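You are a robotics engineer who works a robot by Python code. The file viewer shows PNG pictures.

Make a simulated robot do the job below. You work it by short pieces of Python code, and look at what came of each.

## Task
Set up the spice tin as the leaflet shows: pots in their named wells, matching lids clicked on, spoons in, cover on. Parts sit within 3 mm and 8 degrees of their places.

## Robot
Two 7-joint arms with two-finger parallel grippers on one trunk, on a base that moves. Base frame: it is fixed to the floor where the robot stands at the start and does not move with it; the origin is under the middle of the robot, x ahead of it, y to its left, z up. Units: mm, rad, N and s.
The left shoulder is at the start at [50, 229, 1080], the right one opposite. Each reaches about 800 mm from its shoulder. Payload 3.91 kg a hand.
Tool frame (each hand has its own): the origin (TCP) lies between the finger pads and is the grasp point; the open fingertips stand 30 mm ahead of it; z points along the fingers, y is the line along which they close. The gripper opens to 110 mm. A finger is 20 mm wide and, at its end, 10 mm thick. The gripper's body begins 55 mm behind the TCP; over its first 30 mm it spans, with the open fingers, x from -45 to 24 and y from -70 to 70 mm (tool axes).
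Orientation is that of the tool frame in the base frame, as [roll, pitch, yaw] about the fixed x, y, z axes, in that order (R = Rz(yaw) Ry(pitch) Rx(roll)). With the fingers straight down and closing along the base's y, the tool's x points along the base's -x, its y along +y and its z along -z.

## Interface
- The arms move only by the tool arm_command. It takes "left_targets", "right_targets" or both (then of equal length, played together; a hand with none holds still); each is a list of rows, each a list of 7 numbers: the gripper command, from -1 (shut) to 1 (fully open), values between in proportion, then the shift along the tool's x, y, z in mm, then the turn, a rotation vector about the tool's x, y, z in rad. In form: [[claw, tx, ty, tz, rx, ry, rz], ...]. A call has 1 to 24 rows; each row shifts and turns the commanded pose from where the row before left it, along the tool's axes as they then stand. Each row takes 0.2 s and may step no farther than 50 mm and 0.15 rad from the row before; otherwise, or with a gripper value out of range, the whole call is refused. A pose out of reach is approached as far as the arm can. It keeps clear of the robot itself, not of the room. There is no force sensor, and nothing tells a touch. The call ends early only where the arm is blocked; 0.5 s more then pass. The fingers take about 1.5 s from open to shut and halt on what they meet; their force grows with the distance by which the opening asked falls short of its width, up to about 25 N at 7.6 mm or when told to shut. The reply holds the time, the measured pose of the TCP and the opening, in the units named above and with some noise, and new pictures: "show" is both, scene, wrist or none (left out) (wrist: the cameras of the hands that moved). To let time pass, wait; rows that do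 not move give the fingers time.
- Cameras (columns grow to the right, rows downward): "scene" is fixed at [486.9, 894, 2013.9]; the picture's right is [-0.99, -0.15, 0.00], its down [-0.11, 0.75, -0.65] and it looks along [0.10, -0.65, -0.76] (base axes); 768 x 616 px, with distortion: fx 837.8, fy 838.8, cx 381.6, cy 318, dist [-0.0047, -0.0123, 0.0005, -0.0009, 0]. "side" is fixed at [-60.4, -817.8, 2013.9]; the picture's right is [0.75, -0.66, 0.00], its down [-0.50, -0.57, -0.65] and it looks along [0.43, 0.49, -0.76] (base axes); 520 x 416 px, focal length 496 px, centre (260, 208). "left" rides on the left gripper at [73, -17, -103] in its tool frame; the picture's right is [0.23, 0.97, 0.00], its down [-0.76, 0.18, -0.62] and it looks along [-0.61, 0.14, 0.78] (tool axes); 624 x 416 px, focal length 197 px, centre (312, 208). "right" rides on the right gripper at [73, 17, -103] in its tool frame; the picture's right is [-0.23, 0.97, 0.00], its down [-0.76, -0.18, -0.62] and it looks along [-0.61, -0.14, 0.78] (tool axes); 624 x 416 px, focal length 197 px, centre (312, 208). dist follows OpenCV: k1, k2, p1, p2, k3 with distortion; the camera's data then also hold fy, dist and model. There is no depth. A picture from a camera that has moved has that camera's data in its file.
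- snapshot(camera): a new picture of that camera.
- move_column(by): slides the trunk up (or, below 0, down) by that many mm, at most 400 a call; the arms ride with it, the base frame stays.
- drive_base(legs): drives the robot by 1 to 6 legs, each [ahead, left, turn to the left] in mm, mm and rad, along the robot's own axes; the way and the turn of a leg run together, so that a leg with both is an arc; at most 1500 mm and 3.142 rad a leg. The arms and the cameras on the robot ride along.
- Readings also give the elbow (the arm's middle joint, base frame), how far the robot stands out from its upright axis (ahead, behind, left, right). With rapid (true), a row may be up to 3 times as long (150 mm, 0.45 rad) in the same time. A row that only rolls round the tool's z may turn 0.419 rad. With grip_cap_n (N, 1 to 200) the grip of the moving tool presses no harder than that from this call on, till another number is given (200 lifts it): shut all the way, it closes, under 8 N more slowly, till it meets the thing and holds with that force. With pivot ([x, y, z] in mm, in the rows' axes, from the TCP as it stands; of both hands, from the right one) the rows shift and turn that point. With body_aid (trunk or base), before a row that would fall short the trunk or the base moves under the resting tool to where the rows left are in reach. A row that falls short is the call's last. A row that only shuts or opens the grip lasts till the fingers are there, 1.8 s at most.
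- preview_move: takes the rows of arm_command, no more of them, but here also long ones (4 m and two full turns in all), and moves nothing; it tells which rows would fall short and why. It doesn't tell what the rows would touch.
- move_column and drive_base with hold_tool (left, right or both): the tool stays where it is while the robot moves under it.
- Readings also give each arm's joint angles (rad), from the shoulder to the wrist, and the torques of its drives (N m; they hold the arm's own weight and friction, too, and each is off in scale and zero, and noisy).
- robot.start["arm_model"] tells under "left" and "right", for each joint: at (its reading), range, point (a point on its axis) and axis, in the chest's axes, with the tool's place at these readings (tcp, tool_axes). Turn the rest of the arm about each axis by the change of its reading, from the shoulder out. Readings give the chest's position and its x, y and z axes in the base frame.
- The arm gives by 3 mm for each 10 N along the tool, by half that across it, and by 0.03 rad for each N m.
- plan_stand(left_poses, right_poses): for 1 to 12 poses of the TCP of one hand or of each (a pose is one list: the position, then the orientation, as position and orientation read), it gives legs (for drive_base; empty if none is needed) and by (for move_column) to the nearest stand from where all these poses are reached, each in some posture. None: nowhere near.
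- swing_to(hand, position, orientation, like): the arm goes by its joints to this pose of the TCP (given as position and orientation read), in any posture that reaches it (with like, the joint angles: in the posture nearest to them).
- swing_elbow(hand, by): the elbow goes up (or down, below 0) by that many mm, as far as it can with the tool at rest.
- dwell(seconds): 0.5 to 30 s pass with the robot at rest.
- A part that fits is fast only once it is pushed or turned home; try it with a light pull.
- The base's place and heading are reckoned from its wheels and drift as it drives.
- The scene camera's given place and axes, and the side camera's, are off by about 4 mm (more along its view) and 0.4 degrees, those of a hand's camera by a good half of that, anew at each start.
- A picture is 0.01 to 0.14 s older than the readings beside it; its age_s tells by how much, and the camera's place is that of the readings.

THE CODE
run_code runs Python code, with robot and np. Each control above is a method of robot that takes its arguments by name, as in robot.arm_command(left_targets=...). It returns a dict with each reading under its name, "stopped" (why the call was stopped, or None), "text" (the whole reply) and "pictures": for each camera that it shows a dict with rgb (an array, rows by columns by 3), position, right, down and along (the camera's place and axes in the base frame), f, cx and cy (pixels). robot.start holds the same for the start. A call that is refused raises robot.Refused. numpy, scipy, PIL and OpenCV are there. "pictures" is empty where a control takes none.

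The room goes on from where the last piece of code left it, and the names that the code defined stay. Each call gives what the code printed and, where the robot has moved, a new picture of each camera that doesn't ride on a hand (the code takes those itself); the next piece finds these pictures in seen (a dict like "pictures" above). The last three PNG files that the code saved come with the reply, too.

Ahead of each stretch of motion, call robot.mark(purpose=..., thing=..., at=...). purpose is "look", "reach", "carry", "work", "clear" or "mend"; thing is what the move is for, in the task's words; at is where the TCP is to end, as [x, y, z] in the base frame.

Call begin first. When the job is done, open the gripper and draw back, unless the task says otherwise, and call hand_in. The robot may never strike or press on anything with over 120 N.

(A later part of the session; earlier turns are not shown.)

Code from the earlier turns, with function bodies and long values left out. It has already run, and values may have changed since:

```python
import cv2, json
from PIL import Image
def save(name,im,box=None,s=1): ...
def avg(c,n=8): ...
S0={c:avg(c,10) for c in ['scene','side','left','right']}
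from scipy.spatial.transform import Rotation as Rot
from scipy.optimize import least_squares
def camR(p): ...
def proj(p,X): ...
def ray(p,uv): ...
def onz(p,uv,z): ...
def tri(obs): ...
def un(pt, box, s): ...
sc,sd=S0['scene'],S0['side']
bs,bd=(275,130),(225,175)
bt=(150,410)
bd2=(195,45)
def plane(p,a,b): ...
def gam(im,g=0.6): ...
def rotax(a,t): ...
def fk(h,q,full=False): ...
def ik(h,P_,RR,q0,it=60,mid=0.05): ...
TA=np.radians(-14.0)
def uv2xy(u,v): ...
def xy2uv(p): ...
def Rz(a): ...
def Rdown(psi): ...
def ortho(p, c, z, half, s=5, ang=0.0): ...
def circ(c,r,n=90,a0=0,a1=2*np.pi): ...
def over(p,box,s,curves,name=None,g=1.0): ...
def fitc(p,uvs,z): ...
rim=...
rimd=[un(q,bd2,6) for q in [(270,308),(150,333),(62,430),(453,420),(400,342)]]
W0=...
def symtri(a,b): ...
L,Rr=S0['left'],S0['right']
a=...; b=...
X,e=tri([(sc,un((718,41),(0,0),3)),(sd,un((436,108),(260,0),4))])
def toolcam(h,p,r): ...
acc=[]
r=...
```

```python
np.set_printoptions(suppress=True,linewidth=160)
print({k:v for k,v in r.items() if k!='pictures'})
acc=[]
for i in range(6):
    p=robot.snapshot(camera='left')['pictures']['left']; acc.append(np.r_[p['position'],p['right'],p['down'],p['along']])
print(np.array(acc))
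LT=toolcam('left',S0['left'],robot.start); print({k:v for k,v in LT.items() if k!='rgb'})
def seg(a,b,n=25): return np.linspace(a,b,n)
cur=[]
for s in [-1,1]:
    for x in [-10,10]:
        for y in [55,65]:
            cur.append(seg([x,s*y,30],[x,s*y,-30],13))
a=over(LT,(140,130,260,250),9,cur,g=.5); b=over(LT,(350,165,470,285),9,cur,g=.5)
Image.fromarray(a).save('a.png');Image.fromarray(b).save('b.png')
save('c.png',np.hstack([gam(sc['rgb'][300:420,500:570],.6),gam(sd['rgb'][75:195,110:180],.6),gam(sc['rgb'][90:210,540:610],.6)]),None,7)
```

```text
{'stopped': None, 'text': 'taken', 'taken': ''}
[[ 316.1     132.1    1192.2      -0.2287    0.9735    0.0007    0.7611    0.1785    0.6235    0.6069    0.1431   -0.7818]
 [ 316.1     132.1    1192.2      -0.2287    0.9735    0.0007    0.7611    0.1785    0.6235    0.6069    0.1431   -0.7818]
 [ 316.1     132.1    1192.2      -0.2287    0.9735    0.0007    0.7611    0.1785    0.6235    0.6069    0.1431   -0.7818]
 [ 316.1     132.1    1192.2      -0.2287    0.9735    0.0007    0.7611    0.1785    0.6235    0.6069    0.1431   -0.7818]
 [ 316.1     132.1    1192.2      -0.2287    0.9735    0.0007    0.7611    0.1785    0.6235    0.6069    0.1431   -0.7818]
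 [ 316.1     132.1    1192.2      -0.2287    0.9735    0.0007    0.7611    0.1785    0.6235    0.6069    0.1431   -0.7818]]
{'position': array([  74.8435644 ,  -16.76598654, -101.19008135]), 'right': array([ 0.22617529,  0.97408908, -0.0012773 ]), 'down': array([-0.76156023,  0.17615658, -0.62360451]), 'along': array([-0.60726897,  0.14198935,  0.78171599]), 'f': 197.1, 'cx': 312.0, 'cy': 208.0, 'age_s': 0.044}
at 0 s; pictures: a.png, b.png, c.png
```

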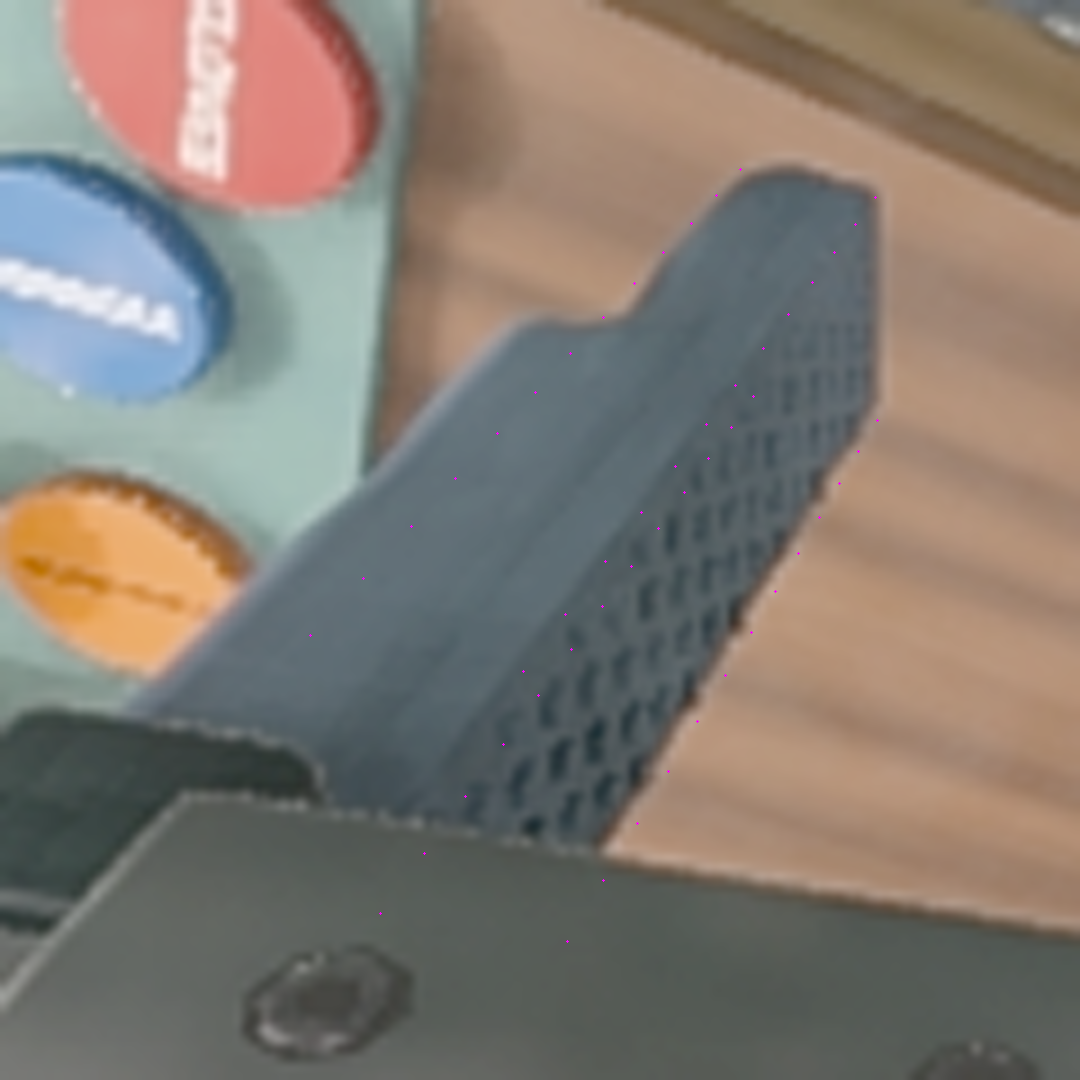

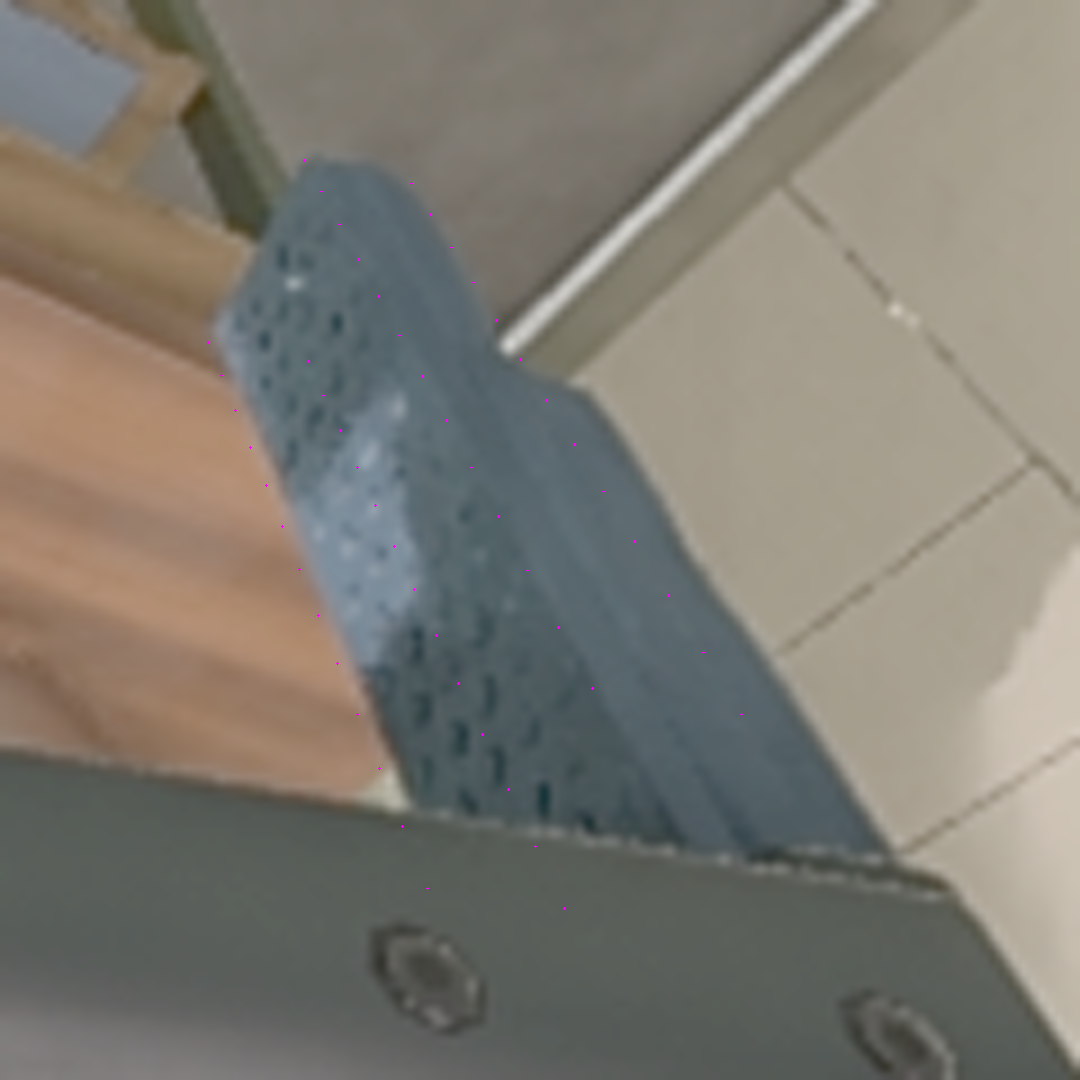

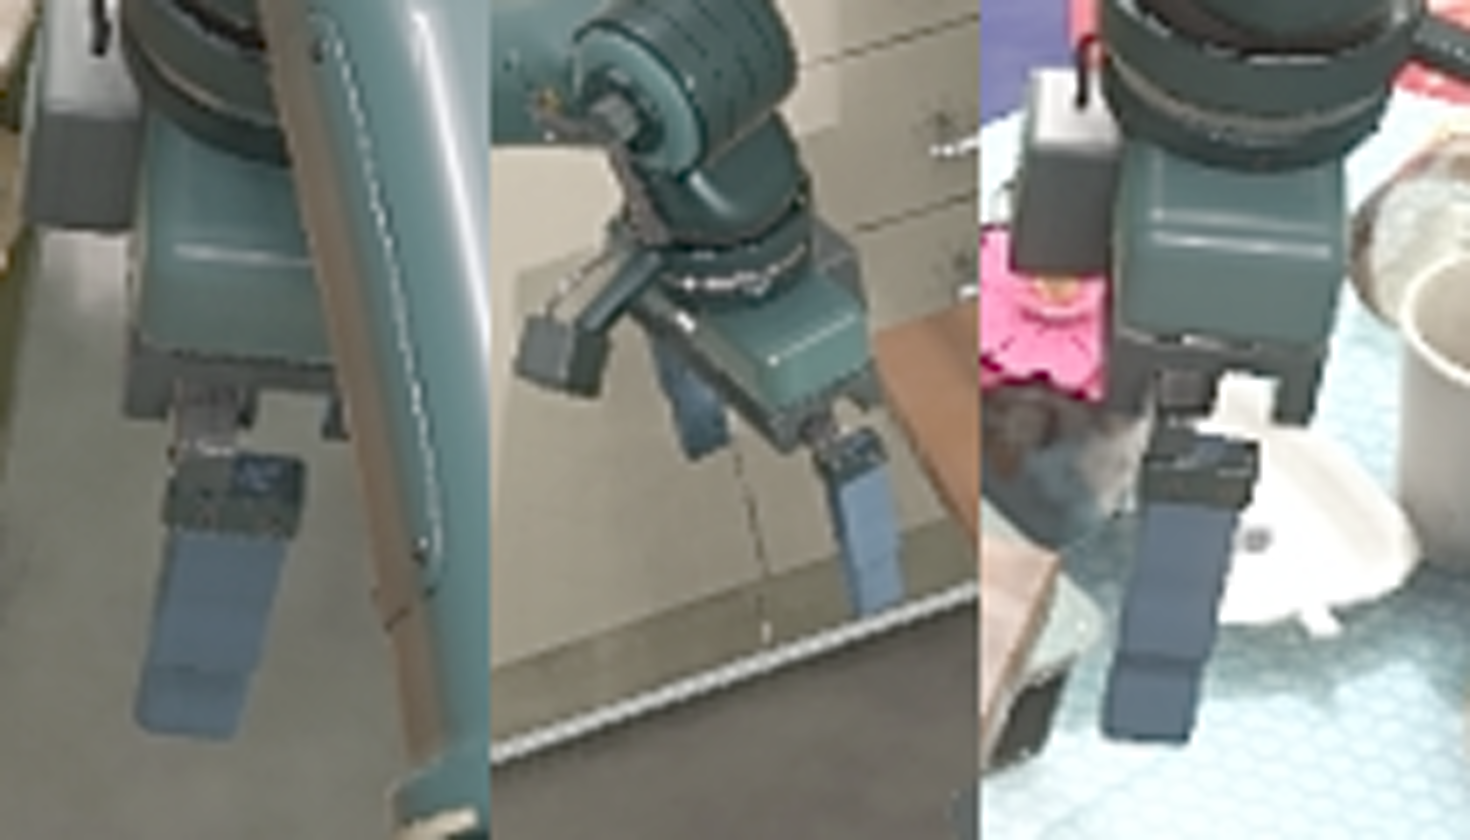

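```python
for k,a,b,c in [('h1',(218,915),(200,262),(990,252)),('h2',(322,698),(335,480),(732,250)),('h3',(422,490),(485,705),(468,245)),('b1',(245,795),(205,195),(955,308)),('b2',(345,580),(340,405),(685,300)),('b3',(445,375),(485,640),(405,300))]:
    X,e=tri([(sc,un(a,(480,150),12)),(sd,un(b,(280,290),12)),(S0['right'],un(c,(150,135),10))]); print(k,X.round(1),xy2uv(X).round(1),e)
def Rt_of(r,h='left'): return Rot.from_euler('xyz',r[h+'_orientation']).as_matrix()
def rows_between(P0,R0,poses):
    rows=[]
    for g,P1,R1 in poses:
        rows.append([float(g)]+[float(x) for x in R0.T@(P1-P0)]+[float(x) for x in Rot.from_matrix(R0.T@R1).as_rotvec()])
        P0,R0=P1,R1
    return rows
def emu(bu,bv,hd,seq,dz=0):
    hd_=np.radians(hd)+TA; b=np.r_[uv2xy(bu,bv),dz]
    poses=[(1,Rz(-hd_)@(np.r_[uv2xy(u,v),z]-b),Rdown(np.radians(ps)+TA-hd_)) for u,v,z,ps in seq]
    rows=rows_between(np.array(robot.start['left_position']),Rt_of(robot.start),poses)
    return robot.preview_move(left_targets=rows)
r=emu(180,-10,-52,[(526,-447,940,-55),(526,-447,870,-55),(526,-447,940,-55),(650,-100,960,-20)]); print(r)
r=emu(180,133,-52,[(700,0,950,0),(700,250,950,20),(645,443,940,26.5),(645,443,870,26.5),(773,507,950,26.5),(773,507,870,26.5),(713,546,950,86.5),(713,546,870,86.5),(650,514,950,146.5),(650,514,870,146.5),(700,250,950,90),(532,14,940,90),(532,14,845,90),(819,-142,940,45),(819,-142,845,45)]); print(r)
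r=emu(180,25,-52,[(522,-400,940,0),(522,-400,880,0),(700,0,950,0),(700,250,950,20),(762,557,950,56),(762,557,885,56),(805,470,950,30),(805,470,885,30),(700,250,950,20),(700,0,950,0),(696,-310,940,0),(696,-310,865,0)]); print(r)
```

```text
h1 [ 436.4 -397.1  830.9] [ 519.5 -279.7] [array([-0.33,  0.73]), array([-0.81,  0.14]), array([-0.84,  0.99])]
h2 [ 421.7 -454.3  831.6] [ 519.1 -338.8] [array([-0.43,  0.8 ]), array([-0.73,  0.09]), array([-0.98,  0.82])]
h3 [ 407.3 -511.9  832.5] [ 519.  -398.1] [array([-0.63,  0.63]), array([-1.09,  0.46]), array([-0.8 ,  1.13])]
b1 [ 435.6 -396.6  860.1] [ 518.6 -279.4] [array([-0.7 ,  0.36]), array([-0.98,  0.32]), array([-0.69,  0.84])]
b2 [ 421.  -452.3  861.4] [ 517.9 -337. ] [array([-0.45,  0.49]), array([-1.05,  0.56]), array([-0.51,  1.31])]
b3 [ 406.3 -510.   861.7] [ 517.6 -396.6] [array([-0.45,  0.19]), array([-0.84,  0.51]), array([-0.26,  0.88])]
{'stopped': None, 'text': 'every row is in reach', 'every row is in reach': '', 'pictures': {}}
{'stopped': None, 'text': 'left hand would fall short: row 3, 4, 9, 10, 11 (row 3: joint 2, 6 at its end (1 is at the shoulder); short by 10.0 mm and 0.0 rad; another posture of the arm reaches the last pose; with body_aid the robot looks for a place from which the rows are in reach)', 'left hand would fall short': 'row 3, 4, 9, 10, 11 (row 3: joint 2, 6 at its end (1 is at the shoulder); short by 10.0 mm and 0.0 rad; another posture of the arm reaches the last pose; with body_aid the robot looks for a place from which the rows are in reach)', 'pictures': {}}
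{'stopped': None, 'text': 'every row is in reach', 'every row is in reach': '', 'pictures': {}}
at 0 s; pictures: scene, side
```

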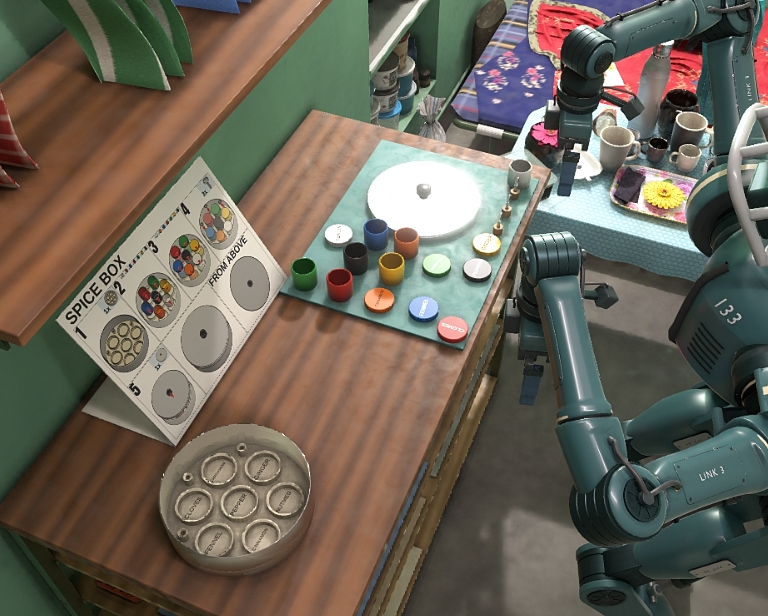

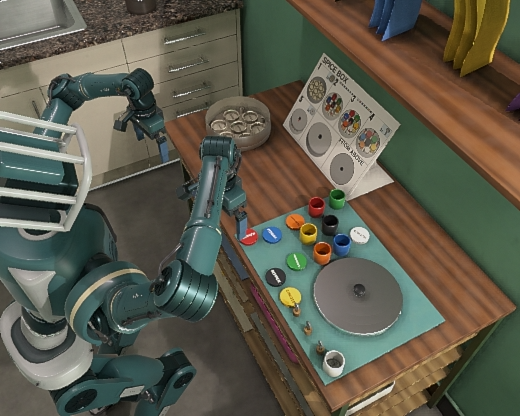

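```python
def base_from_sh(su,sv,hd):
    a=np.radians(hd); return su-(50*np.cos(a)-229*np.sin(a)), sv-(50*np.sin(a)+229*np.cos(a))
seqA=[(700,0,950,0),(700,250,950,20),(645,443,950,26.5),(645,443,870,26.5),(773,507,950,26.5),(773,507,870,26.5),(713,546,950,86.5),(713,546,870,86.5),(650,514,950,146.5),(650,514,870,146.5),(680,250,950,90),(620,100,940,90),(532,14,920,90),(532,14,845,90),(819,-142,920,45),(819,-142,845,45)]
for hd,su,sv in [(-30,343,185),(-35,357,195),(-40,370,205)]:
  for dz in [0,60]:
    bu,bv=base_from_sh(su,sv,hd)
    r=emu(bu,bv,hd,seqA,dz); print(hd,round(bu),round(bv),dz,r['text'][:200])
seqW=[(526,-447,930,-55),(526,-447,870,-55),(526,-447,940,-55),(650,-100,960,-20)]
for hd,su,sv in [(-35,357,60),(-40,370,80),(-45,380,90)]:
  for dz in [0,60]:
    bu,bv=base_from_sh(su,sv,hd)
    r=emu(bu,bv,hd,seqW,dz); print('W',hd,round(bu),round(bv),dz,r['text'][:200])
```

```text
-30 185 12 0 every row is in reach
-30 185 12 60 every row is in reach
-35 185 36 0 every row is in reach
-35 185 36 60 every row is in reach
-40 184 62 0 every row is in reach
-40 184 62 60 every row is in reach
W -35 185 -99 0 every row is in reach
W -35 185 -99 60 every row is in reach
W -40 184 -63 0 every row is in reach
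W -40 184 -63 60 every row is in reach
W -45 183 -37 0 every row is in reach
W -45 183 -37 60 every row is in reach
at 0 s; pictures: scene, side
```

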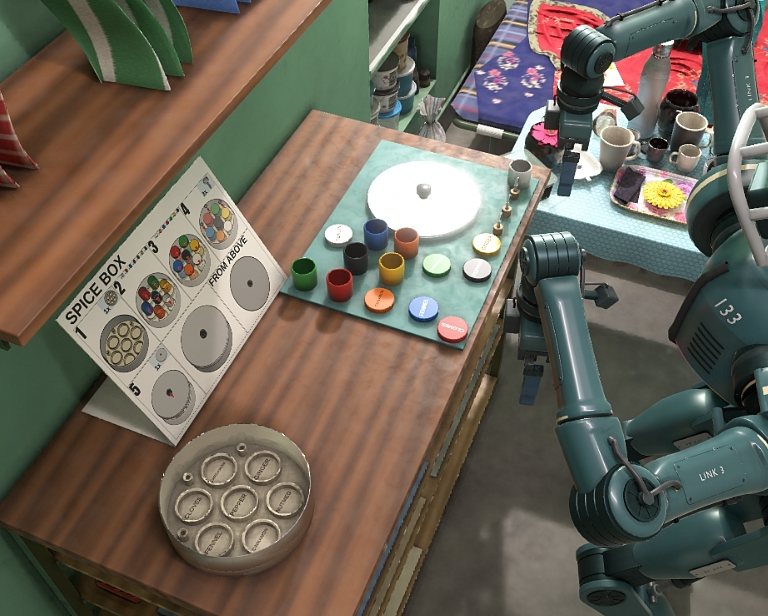

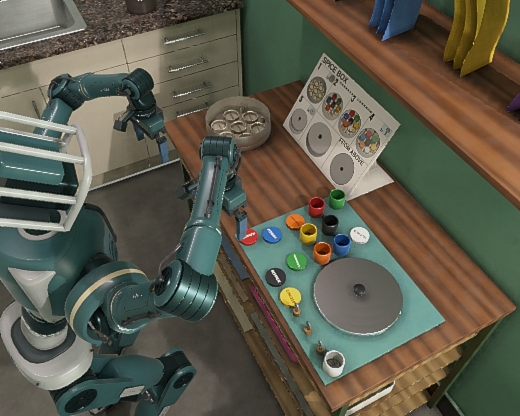

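```python
for uv,z in [((350,96),20),((350,96),60),((350,108),240),((350,118),440),((350,128),700)]: print('rail',z,xy2uv(onz(Rr,uv,z)).round())
print('low table',onz(Rr,(150,60),620).round(),onz(Rr,(178,125),500).round())
def leg_to(r,bu,bv,hd):
    x,y,h=r['robot x, y, heading']; tgt=uv2xy(bu,bv); th=np.radians(hd)+TA-h
    d=Rz(-h)[:2,:2]@(tgt-np.array([x,y]))
    V=np.eye(2) if abs(th)<1e-4 else np.array([[np.sin(th),-(1-np.cos(th))],[1-np.cos(th),np.sin(th)]])/th
    a=np.linalg.solve(V,d); return [float(a[0]),float(a[1]),float(th)]
leg=leg_to(robot.start,178,-80,-38); print(leg)
robot.mark(purpose='reach',thing='white NUTMEG pot',at=[402,-561,873])
last=robot.drive_base(legs=[leg]); print(last['text'])
print(xy2uv(last['robot x, y, heading'][:2]))
p=avg('left',6); V1=p; print({k:v for k,v in toolcam('left',p,last).items() if k!='rgb'})
save('a.png',p['rgb'],None,2)
```

```text
rail 20 [511.  78.]
rail 60 [505.  71.]
rail 240 [527.  47.]
rail 440 [521.  16.]
rail 700 [482. -29.]
low table [ 201. -617.  620.] [ 372. -733.  500.]
[197.47086174253315, -41.564092958317765, -0.9055712110370514]
clock: 2.9
left_position: [504.9, -342.3, 1090.4]
left_orientation: [3.141, -0.001, 2.218]
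left_opening: 109.9
left_joint angles: [1.859, 0.667, -1.262, 1.836, -1.199, 1.965, -1.861]
left_joint torques: [11.43, -0.36, 5.16, -0.65, -0.12, -0.04, 0.18]
left_elbow: [651.6, -106.4, 1158.7]
right_position: [182.1, -535.0, 1149.8]
right_orientation: [3.141, 0.001, 2.216]
right_opening: 109.8
right_joint angles: [-0.253, 2.426, 0.766, 1.857, 2.457, -1.613, 0.761]
right_joint torques: [5.01, 4.22, 4.72, -4.37, -0.05, -0.04, 0.07]
right_elbow: [-108.5, -476.4, 1310.1]
trunk travel left (down, up): [-300.0, 203.0]
robot x, y, heading: [148.4, -120.3, -0.924]
stands out: [434.0, 295.0, 472.0, 496.0]
chest position: [151.2, -120.4, 1079.7]
chest axes: [[0.6026, -0.798, 0.0004], [0.798, 0.6026, -0.0002], [0.0, 0.0004, 1.0]]
[173.09508982 -80.82536656]
{'position': array([  74.30527219,  -16.68449212, -102.73565227]), 'right': array([0.22739632, 0.97384867, 0.00020455]), 'down': array([-0.75995649,  0.17761571, -0.62525511]), 'along': array([-0.60891256,  0.14208687,  0.78037582]), 'f': 197.1, 'cx': 312.0, 'cy': 208.0, 'age_s': 0.021}
at 3 s; pictures: scene, side, a.png
```

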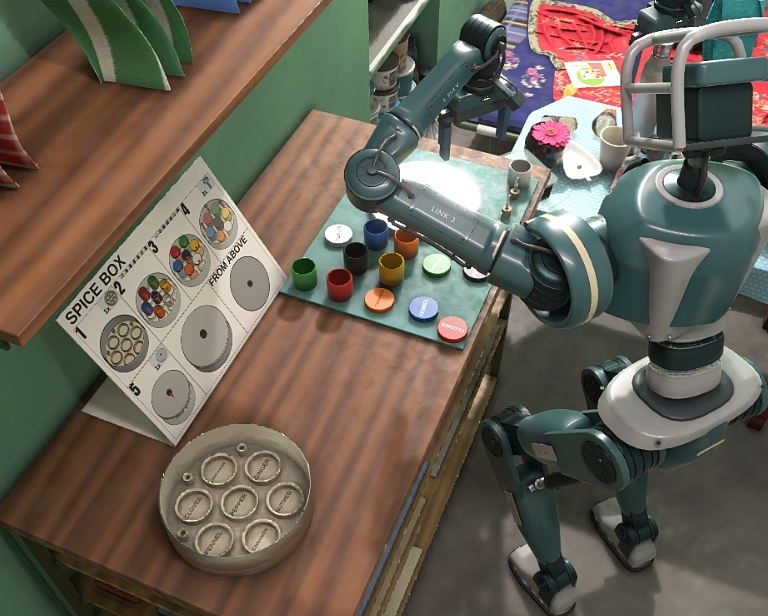

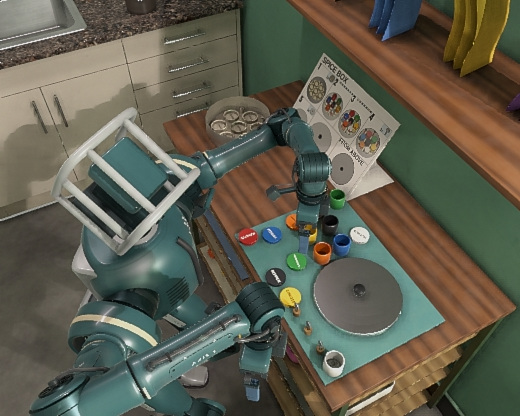

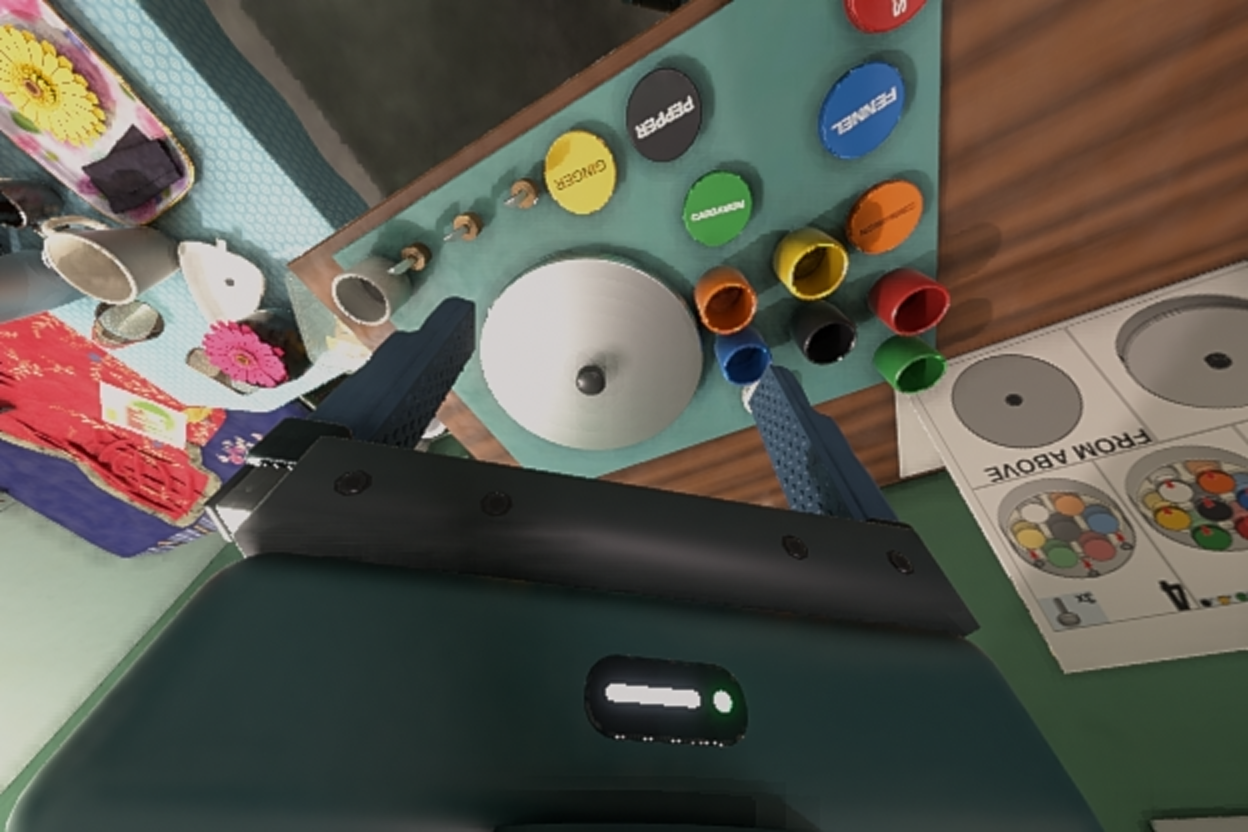

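```python
from scipy.ndimage import map_coordinates, gaussian_filter1d
def samp(im,uv):
    return np.stack([map_coordinates(im[...,c],[uv[...,1],uv[...,0]],order=3,mode='nearest',prefilter=False) for c in range(3)],-1)
from scipy.ndimage import spline_filter
def prep(p):
    if 'spl' not in p: p['spl']=np.stack([spline_filter(p['rgb'][...,c].astype(float),3,mode='nearest') for c in range(3)],-1)
    return p['spl']
def edges(p,X,Xout,w=3.0,pol=0,thr=6,prior=True):
    """X: model points, Xout: points a bit to the 'outside'. returns found uv, normals, strength, ok"""
    im=prep(p); uv=proj(p,X); t=np.gradient(uv,axis=0); n=np.stack([t[:,1],-t[:,0]],1); n/=np.linalg.norm(n,axis=1,keepdims=True)+1e-12
    n*=np.sign(((proj(p,Xout)-uv)*n).sum(1))[:,None]
    s=np.arange(-w-1,w+1.01,.125); pr=samp(im,uv[:,None]+n[:,None]*s[None,:,None])
    g=gaussian_filter1d(pr,2.5,axis=1,order=1)*8
    m=np.linalg.norm(g,axis=2) if pol==0 else np.maximum(0,pol*g.sum(2))/1.732
    mm=m*(np.exp(-.5*(s/(w*.9))**2) if prior else 1)
    loc=np.zeros_like(m,bool); loc[:,1:-1]=(m[:,1:-1]>=m[:,:-2])&(m[:,1:-1]>m[:,2:])
    mm=np.where(loc&(np.abs(s)<=w),mm,0); i=mm.argmax(1); st=m[np.arange(len(i)),i]*(mm.max(1)>0)
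    f=uv+n*s[i][:,None]; H,W=im.shape[:2]
    ok=(st>thr)&(f[:,0]>2)&(f[:,0]<W-3)&(f[:,1]>2)&(f[:,1]<H-3)
    return f,n,st,ok
def fitcirc(p,c,r,free='xy',ws=(5,3,2),pol=0,arc=(0,2*np.pi),mask=None,n=90):
    c=np.array(c,float); idx=[ 'xyzr'.index(k) for k in free]; a=np.r_[c,r]
    for w in ws:
        X=circ(a[:3],a[3],n,*arc); f,nn,st,ok=edges(p,X,circ(a[:3],a[3]+1,n,*arc),w,pol)
        if mask is not None: ok&=mask(f)
        def res(v):
            b=a.copy(); b[idx]=v; return (((proj(p,circ(b[:3],b[3],n,*arc))-f)*nn).sum(1))[ok]
        o=least_squares(res,a[idx],loss='cauchy',f_scale=.3); a[idx]=o.x
    return a,float(np.median(np.abs(o.fun))),int(ok.sum())
MAP={'lid_white':(760.5,-336.4,826),'lid_green':(552.1,-279.1,826),'lid_black':(471,-277.9,826),'lid_yellow':(457.8,-351.3,826),'lid_orange':(650.9,-170.4,826),'lid_blue':(564.5,-161,826),
'pot_green':(801.9,-200.6,863),'pot_red':(729.3,-181.3,863),'pot_black':(710.5,-257.5,863),'pot_yellow':(637.3,-237.6,863),'pot_blue':(682.1,-329.4,863),'pot_orange':(617.6,-313.1,863),'pot_white':(402.1,-561.1,863),'cover':(600.6,-469,828)}
X=onz(sc,un((888,987),bs,5),826); d=onz(sc,un((743,885),bs,5),826)-MAP['lid_blue']; MAP['lid_red']=tuple((X-d).round(1)); print(MAP['lid_red'])
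rad=lambda k:{'lid':28.3,'pot':24,'cov':117}[k[:3]]
over(V1,(150,0,490,250),4,[circ(v,rad(k),40) for k,v in MAP.items()],'a.png')
```

```text
(np.float64(505.5), np.float64(-118.6), np.float64(826.0))
at 3 s; pictures: a.png
```

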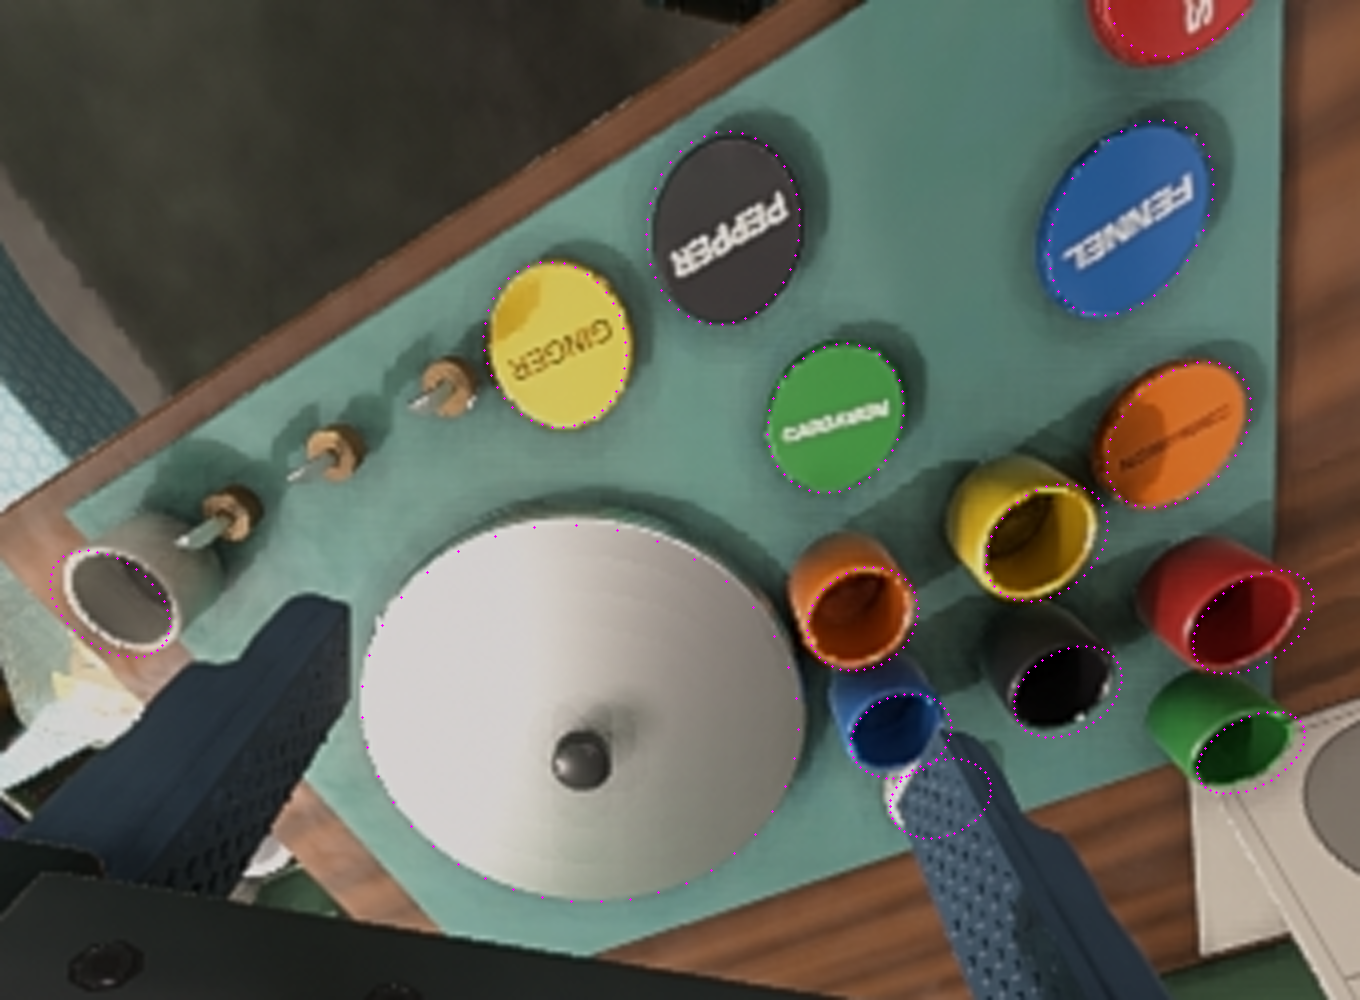

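```python
from scipy.interpolate import CubicSpline
def psi_of(R): return np.arctan2(-R[1,0],-R[0,0])
def tp(deg): return np.radians(deg)+TA
CMD={'P':np.array(last['left_position']),'psi':psi_of(Rt_of(last)),'open':110.}
LOG=[]
def G(o): return float(np.clip(o/55.-1,-1,1))
def blend(pts,rad):
    pts=[np.array(p,float) for p in pts]; out=[pts[0]]
    for i in range(1,len(pts)-1):
        a,b,c=pts[i-1],pts[i],pts[i+1]; r=rad[i-1] if hasattr(rad,'__len__') else rad
        la,lc=np.linalg.norm((b-a)[:3]),np.linalg.norm((c-b)[:3])
        ra=min(r,la*(.5 if i>1 else .6)); rc=min(r*2.5 if lc>la else r,lc*(.5 if i<len(pts)-2 else .6))
        if la>lc: ra=min(r*2.5,la*(.5 if i>1 else .6))
        p0=b+(a-b)*ra/max(la,1e-9); p2=b+(c-b)*rc/max(lc,1e-9)
        out+=list(np.linspace(out[-1],p0,30)[1:])
        for t in np.linspace(0,1,30)[1:]: out.append((1-t)**2*p0+2*t*(1-t)*b+t*t*p2)
    out+=list(np.linspace(out[-1],pts[-1],30)[1:])
    return np.array(out)
def plan(wps,rad=30,vmax=46,acc=14,vend=None):
    """wps: [x,y,z,psi,open]; returns dense samples, one a row"""
    D=blend([np.r_[CMD['P'],CMD['psi'],CMD['open']]]+list(wps),rad)
    d=np.diff(D,axis=0); ds=np.maximum(np.linalg.norm(d[:,:3],axis=1),np.abs(d[:,3])*vmax/.14)+1e-6
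    s=np.r_[0,np.cumsum(ds)]; L=s[-1]
    for n in range(1,200):
        k=np.arange(n); v=np.minimum(vmax,np.minimum(acc*(k+.7),(vend or acc)*(n-k-.3)))
        if v.sum()>=L: break
    sk=np.cumsum(v)*L/v.sum()
    return np.stack([np.interp(sk,s,D[:,j]) for j in range(5)],1)
def torows(S): return rows_between(CMD['P'],Rdown(CMD['psi']),[(G(s[4]),s[:3],Rdown(s[3])) for s in S])
def run(S,check=True,**kw):
    global last
    S=np.array(S)
    for i in range(0,len(S),24):
        ch=S[i:i+24]; rows=torows(ch)
        if check:
            t=robot.preview_move(left_targets=rows)['text']
            if 'every row is in reach' not in t: raise RuntimeError(t)
        last=robot.arm_command(left_targets=rows,**kw)
        CMD.update(P=ch[-1,:3].copy(),psi=ch[-1,3],open=ch[-1,4]); LOG.append((dict(CMD),last))
        if last['stopped']: print(last['text']); raise RuntimeError('stopped: '+str(last['stopped']))
    rep(len(S)); return last
def rep(n=0):
    e=np.array(last['left_position'])-CMD['P']; w=Rot.from_matrix(Rt_of(last)@Rdown(CMD['psi']).T).as_rotvec()
    print(f"t={last['clock']} rows={n} cmd={CMD['P'].round(1)} err={e.round(1)} rot={(w*1000).round()} open={last['left_opening']} elbow={np.round(last['left_elbow'])} chest={last['chest position']}\n   q={last['left_joint angles']} tau={last['left_joint torques']}")
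def go(wps,**k): return run(plan(wps,**k))
robot.mark(purpose='reach',thing='white NUTMEG pot',at=[403,-560,870])
go([[420,-525,965,tp(-52),80],[403,-560,920,tp(-55),76]],rad=40)
V2=avg('left',6); print(toolcam('left',V2,last)['position'])
over(V2,(150,0,490,250),4,[circ(MAP['pot_white'],24,40)],'a.png')
```

```text
t=5.6 rows=10 cmd=[ 403. -560.  920.] err=[-0.1 -1.9  0.2] rot=[ 0. -1.  1.] open=76.2 elbow=[ 526. -287. 1109.] chest=[150.2, -121.5, 1081.7]
   q=[1.663, -0.031, -1.614, 1.103, -1.468, 1.571, -2.286] tau=[15.25, 0.92, 5.27, 0.45, -0.12, 0.02, 0.22]
[  73.93582217  -16.39282272 -102.20973321]
at 6 s; pictures: scene, side, a.png
```

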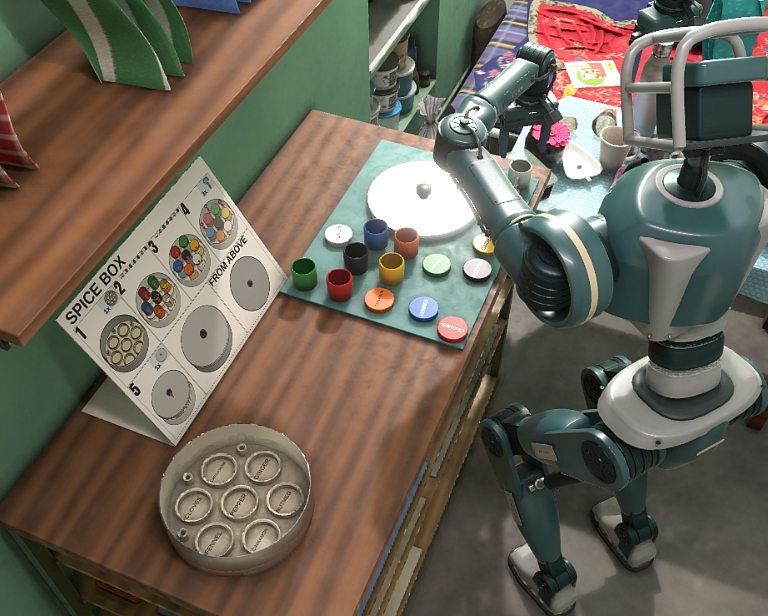

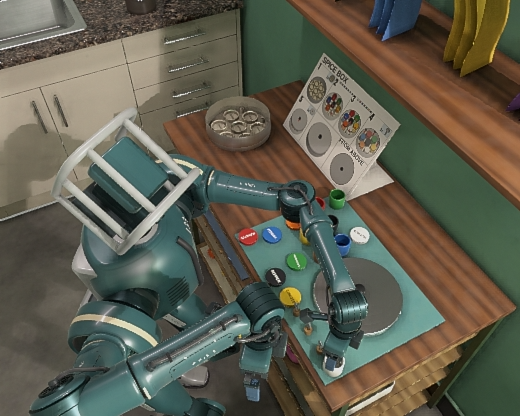

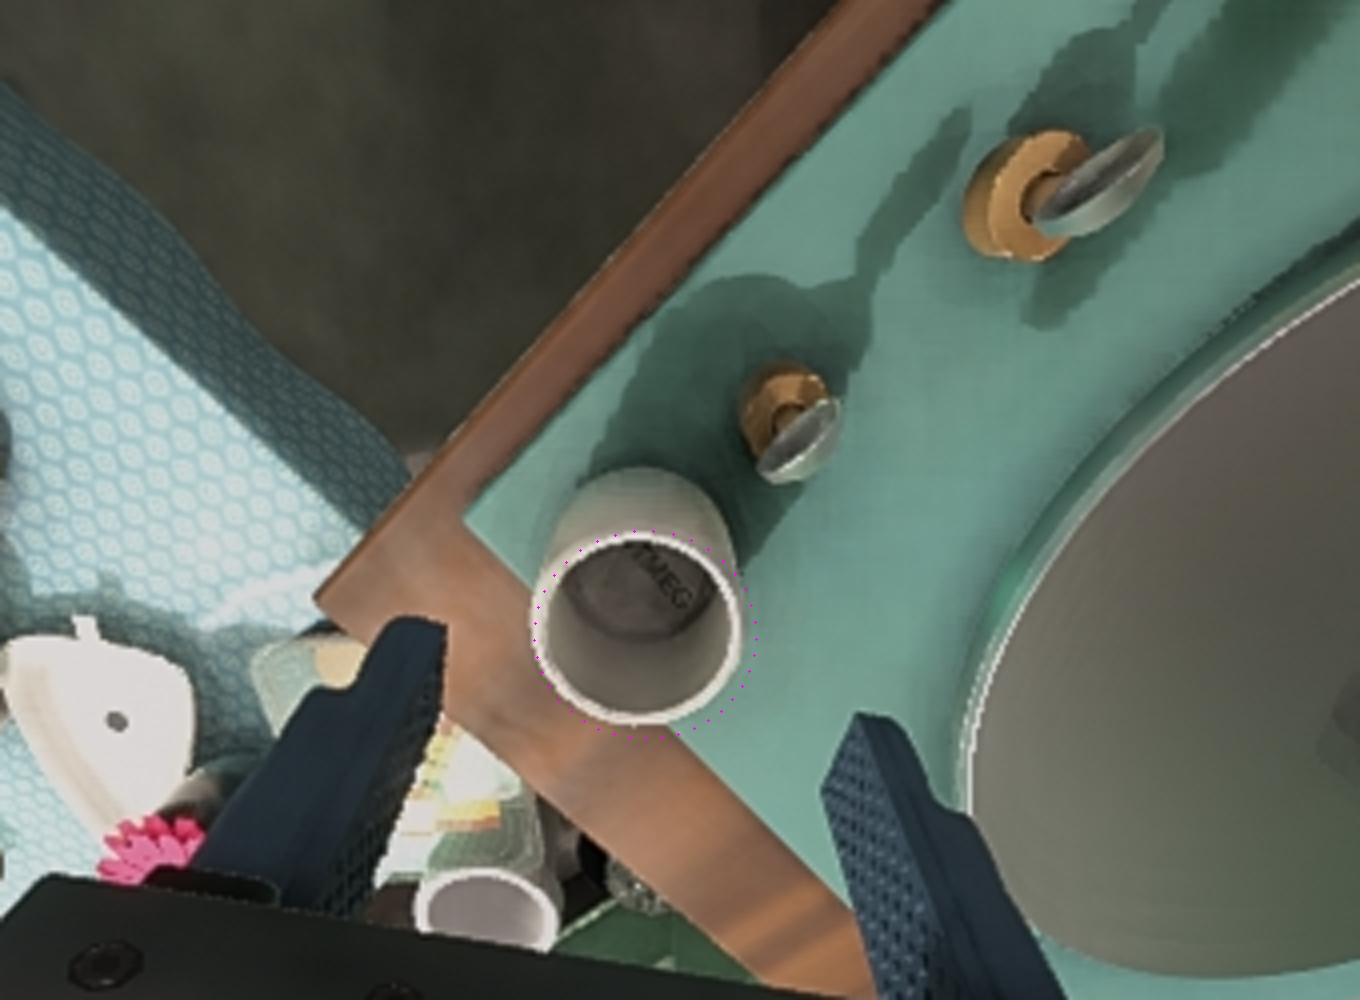

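```python
def fitmulti(items,a,free,ws=(4,2.5,1.5),verbose=True):
    """items: list of (pic, fn(a)->(X,Xout), pol, mask)"""
    a=np.array(a,float); free=list(free)
    for w in ws:
        E=[]
        for p,fn,pol,mask in items:
            X,Xo=fn(a); f,nn,st,ok=edges(p,X,Xo,w,pol)
            if mask is not None: ok&=mask(f)
            E.append((f,nn,ok))
        def res(v):
            b=a.copy(); b[free]=v
            return np.concatenate([(((proj(p,fn(b)[0])-f)*nn).sum(1))[ok] for (p,fn,_,_),(f,nn,ok) in zip(items,E)])
        o=least_squares(res,a[free],loss='cauchy',f_scale=.25); a[free]=o.x
    if verbose: print(a.round(2),'med',np.median(np.abs(o.fun)).round(2),'n',len(o.fun))
    return a
def C(ix,iy,iz,ir,dz=0,dr=0,arc=(0,2*np.pi),n=80):
    return lambda a:(circ([a[ix],a[iy],a[iz]+dz],a[ir]+dr,n,*arc),circ([a[ix],a[iy],a[iz]+dz],a[ir]+dr+1,n,*arc))
a0=[400.5,-561,859,23.5,21]
a=fitmulti([(V2,C(0,1,2,3),-1,None),(V2,C(0,1,2,4),1,None)],a0,[0,1,3,4])
a=fitmulti([(V2,C(0,1,2,3),-1,None),(V2,C(0,1,2,4),1,None),(V1,C(0,1,2,3),-1,None),(V1,C(0,1,2,4),1,None)],a,range(5))
dn=np.arctan2(*(V2['position']-a[:3])[1::-1])
b=fitmulti([(V2,C(0,1,2,3,arc=(dn-.9,dn+.9)),-1,None)],[a[0],a[1],812,a[3]-.3],[2])
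im1=over(V2,(270,105,370,190),10,[circ(a[:3],a[3]),circ(a[:3],a[4]),circ(b[:3],b[3])],'a.png')
over(V1,(160,120,230,170),14,[circ(a[:3],a[3]),circ(a[:3],a[4]),circ(b[:3],b[3])],'b.png')
for k in ['pot_red','pot_green','pot_yellow','pot_orange','pot_blue','pot_black','lid_blue','lid_yellow','lid_green','lid_black']:
    c=np.array(MAP[k]); c[2]-=3; aa,m,n=fitcirc(V1,c,a[3] if k[0]=='p' else 28,'xyr'); print(k,aa.round(1),(aa[:2]-c[:2]).round(1),round(m,2),n)
save('c.png',V2['rgb'],(320,0,520,130),7)
```

```text
[ 400.45 -561.44  859.     23.52   20.24] med 0.17 n 153
[ 402.52 -564.76  850.31   24.63   21.25] med 0.16 n 314
[ 402.52 -564.76  801.81   24.33] med 0.13 n 80
pot_red [ 728.8 -183.5  860.    22.3] [-0.5 -2.2] 0.22 90
pot_green [ 799.9 -203.   860.    20.9] [-2.  -2.4] 0.13 90
pot_yellow [ 637.3 -239.3  860.    22.5] [ 0.  -1.7] 0.22 90
pot_orange [ 618.4 -314.9  860.    22.3] [ 0.8 -1.8] 0.22 90
pot_blue [ 679.3 -330.8  860.    20.6] [-2.8 -1.4] 0.19 90
pot_black [ 708.6 -259.2  860.    21.4] [-1.9 -1.7] 0.23 90
lid_blue [ 565.4 -161.7  823.    28.2] [ 0.9 -0.7] 0.24 90
lid_yellow [ 459.3 -350.3  823.    28.4] [1.5 1. ] 0.13 90
lid_green [ 552.7 -279.1  823.    28. ] [0.6 0. ] 0.2 90
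lid_black [ 472.8 -277.4  823.    27.9] [1.8 0.5] 0.22 90
at 6 s; pictures: a.png, b.png, c.png
```

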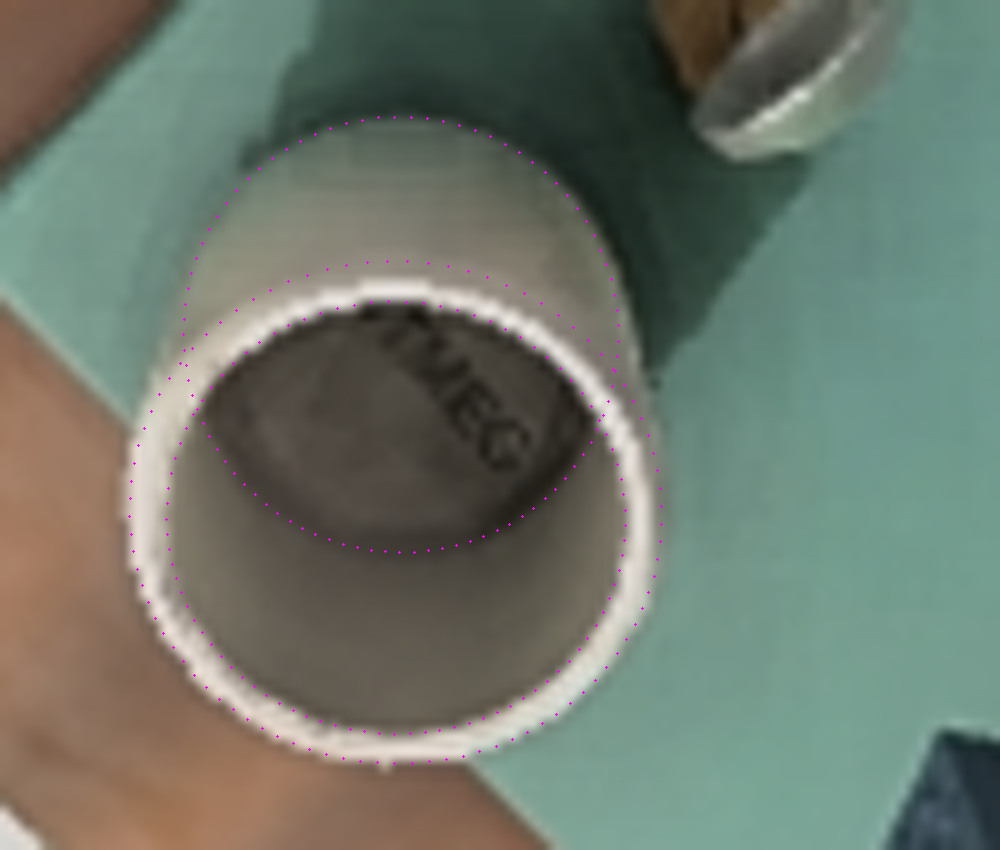

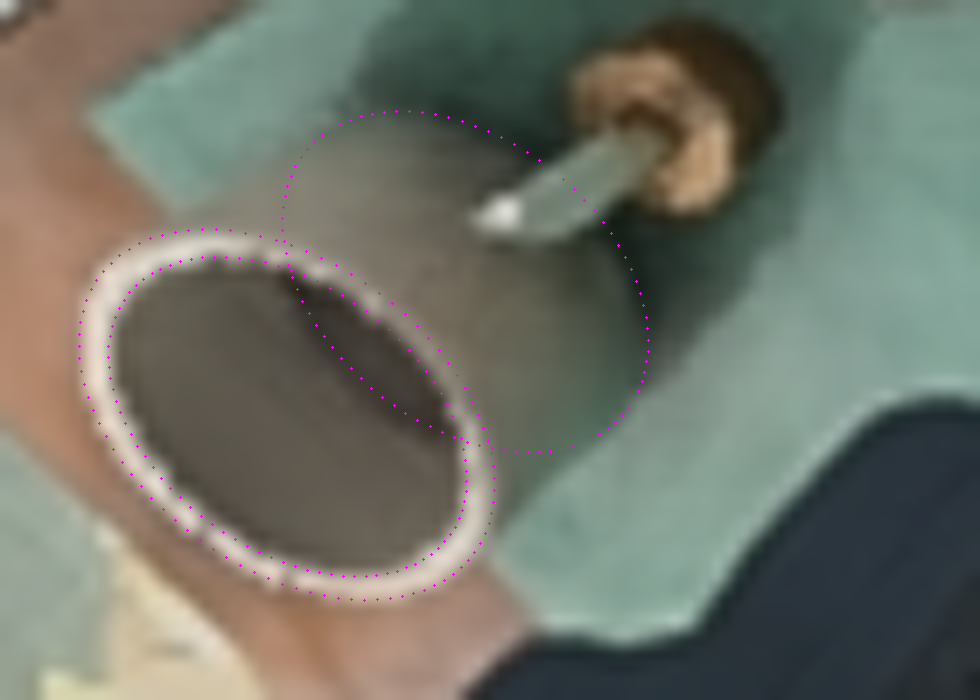

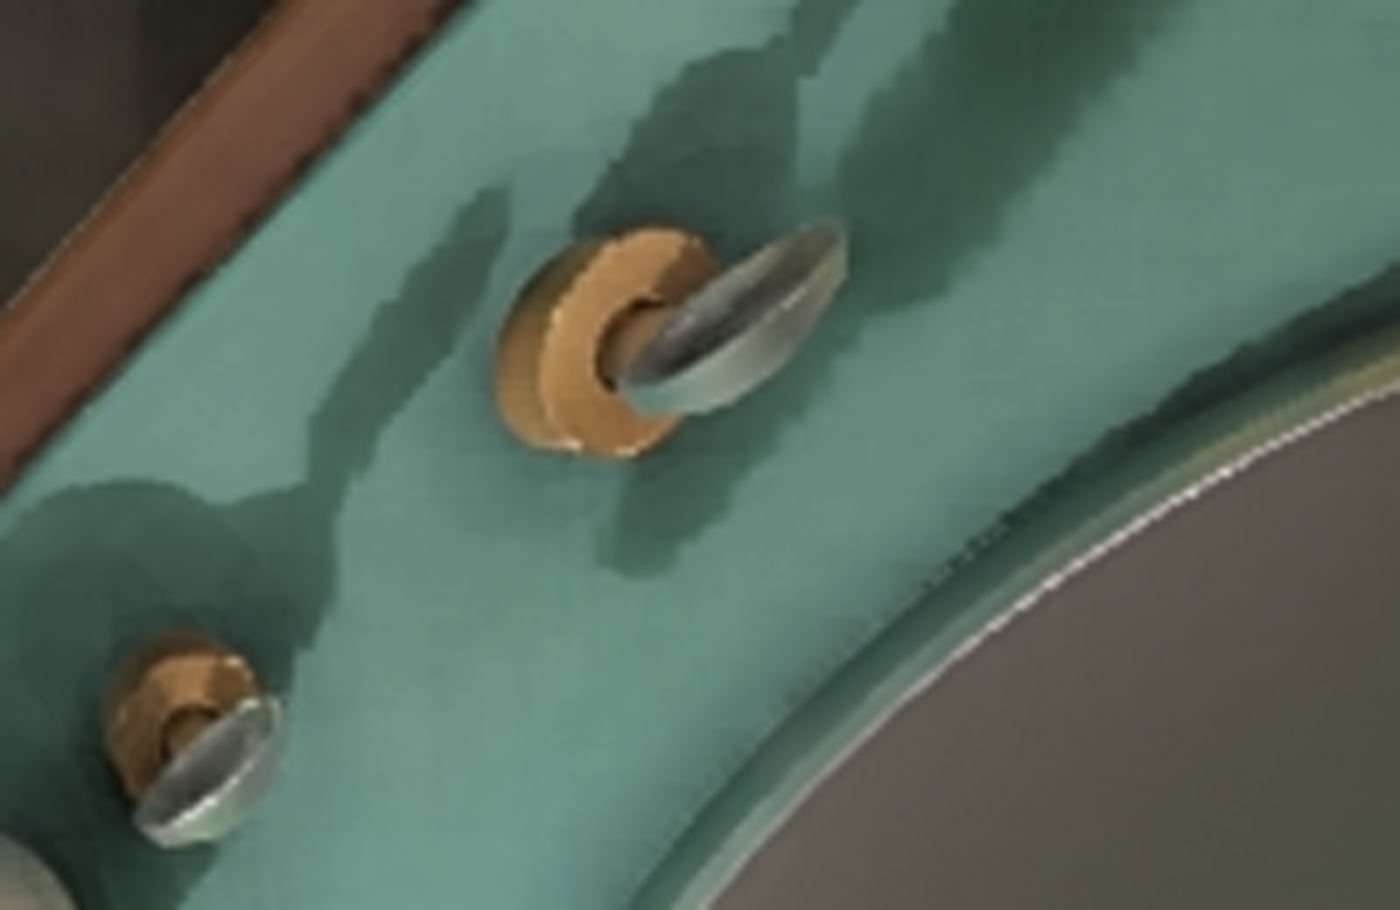

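```python
NOM={'position':np.array([74.1,-16.6,-102.2]),'right':np.array([0.227,0.9739,0.]),'down':np.array([-0.7606,0.1773,-0.6245]),'along':np.array([-0.6082,0.1418,0.7810]),'f':197.1,'cx':312.,'cy':208.}
Rn=camR(NOM)
def tcam(cal,rgbsrc=None):
    q=dict(NOM); q['position']=NOM['position']+cal[:3]; R=Rn@Rot.from_rotvec(cal[3:6]).as_matrix().T
    q['right'],q['down'],q['along']=R
    if rgbsrc is not None: q['rgb']=rgbsrc['rgb']; q['spl']=prep(rgbsrc)
    return q
def fing(o,th=10,hw=10,zt=30):
    L=[]
    for s in [-1,1]:
        y=s*o/2
        L.append((seg([-hw,y,-20],[-hw,y,26],24),np.array([-1,-s,0])))
        L.append((seg([-hw+2,y,zt],[hw-2,y,zt],12),np.array([0,-s,1])))
        L.append((seg([hw,y+s*2,zt],[hw,y+s*6,zt],6),np.array([1,0,1])))
        L.append((seg([hw,y+s*th,12],[hw,y+s*th,24],10),np.array([1,s,0])))
    return L
views=[(S0['left'],109.9),(V1,109.9),(V2,76.1)]
cal=np.zeros(6)
for w in [4,2.5,1.5]:
    E=[]
    for p,o in views:
        q=tcam(cal,p)
        for X,d in fing(o):
            f,nn,st,ok=edges(q,X,X+d*.5,w); E.append((X,f,nn,ok))
    def res(c): 
        q=tcam(c); return np.r_[np.concatenate([(((proj(q,X)-f)*nn).sum(1))[ok] for X,f,nn,ok in E]),c[:3]/2.4*1.0,c[3:]/.004*1.0]
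    o_=least_squares(res,cal,loss='soft_l1',f_scale=.5); cal=o_.x
print(cal.round(4))
q=tcam(cal); print([np.median(((proj(q,X)-f)*nn).sum(1)).round(2) for X,f,nn,ok in E])
cal_f=cal.copy()
over(tcam(cal,V2),(190,140,420,250),6,[X for X,d in fing(76.1)],'a.png',g=.6)
```

```text
[-3.0242  0.1429 -1.2668  0.0024  0.026  -0.0004]
[np.float64(0.37), np.float64(-0.01), np.float64(-0.06), np.float64(1.38), np.float64(0.2), np.float64(0.04), np.float64(-0.05), np.float64(1.04), np.float64(0.43), np.float64(-0.01), np.float64(-0.06), np.float64(1.26), np.float64(0.14), np.float64(0.04), np.float64(-0.17), np.float64(0.73), np.float64(0.49), np.float64(0.18), np.float64(-0.05), np.float64(0.51), np.float64(0.64), np.float64(0.41), np.float64(0.01), np.float64(0.73)]
at 6 s; pictures: a.png
```

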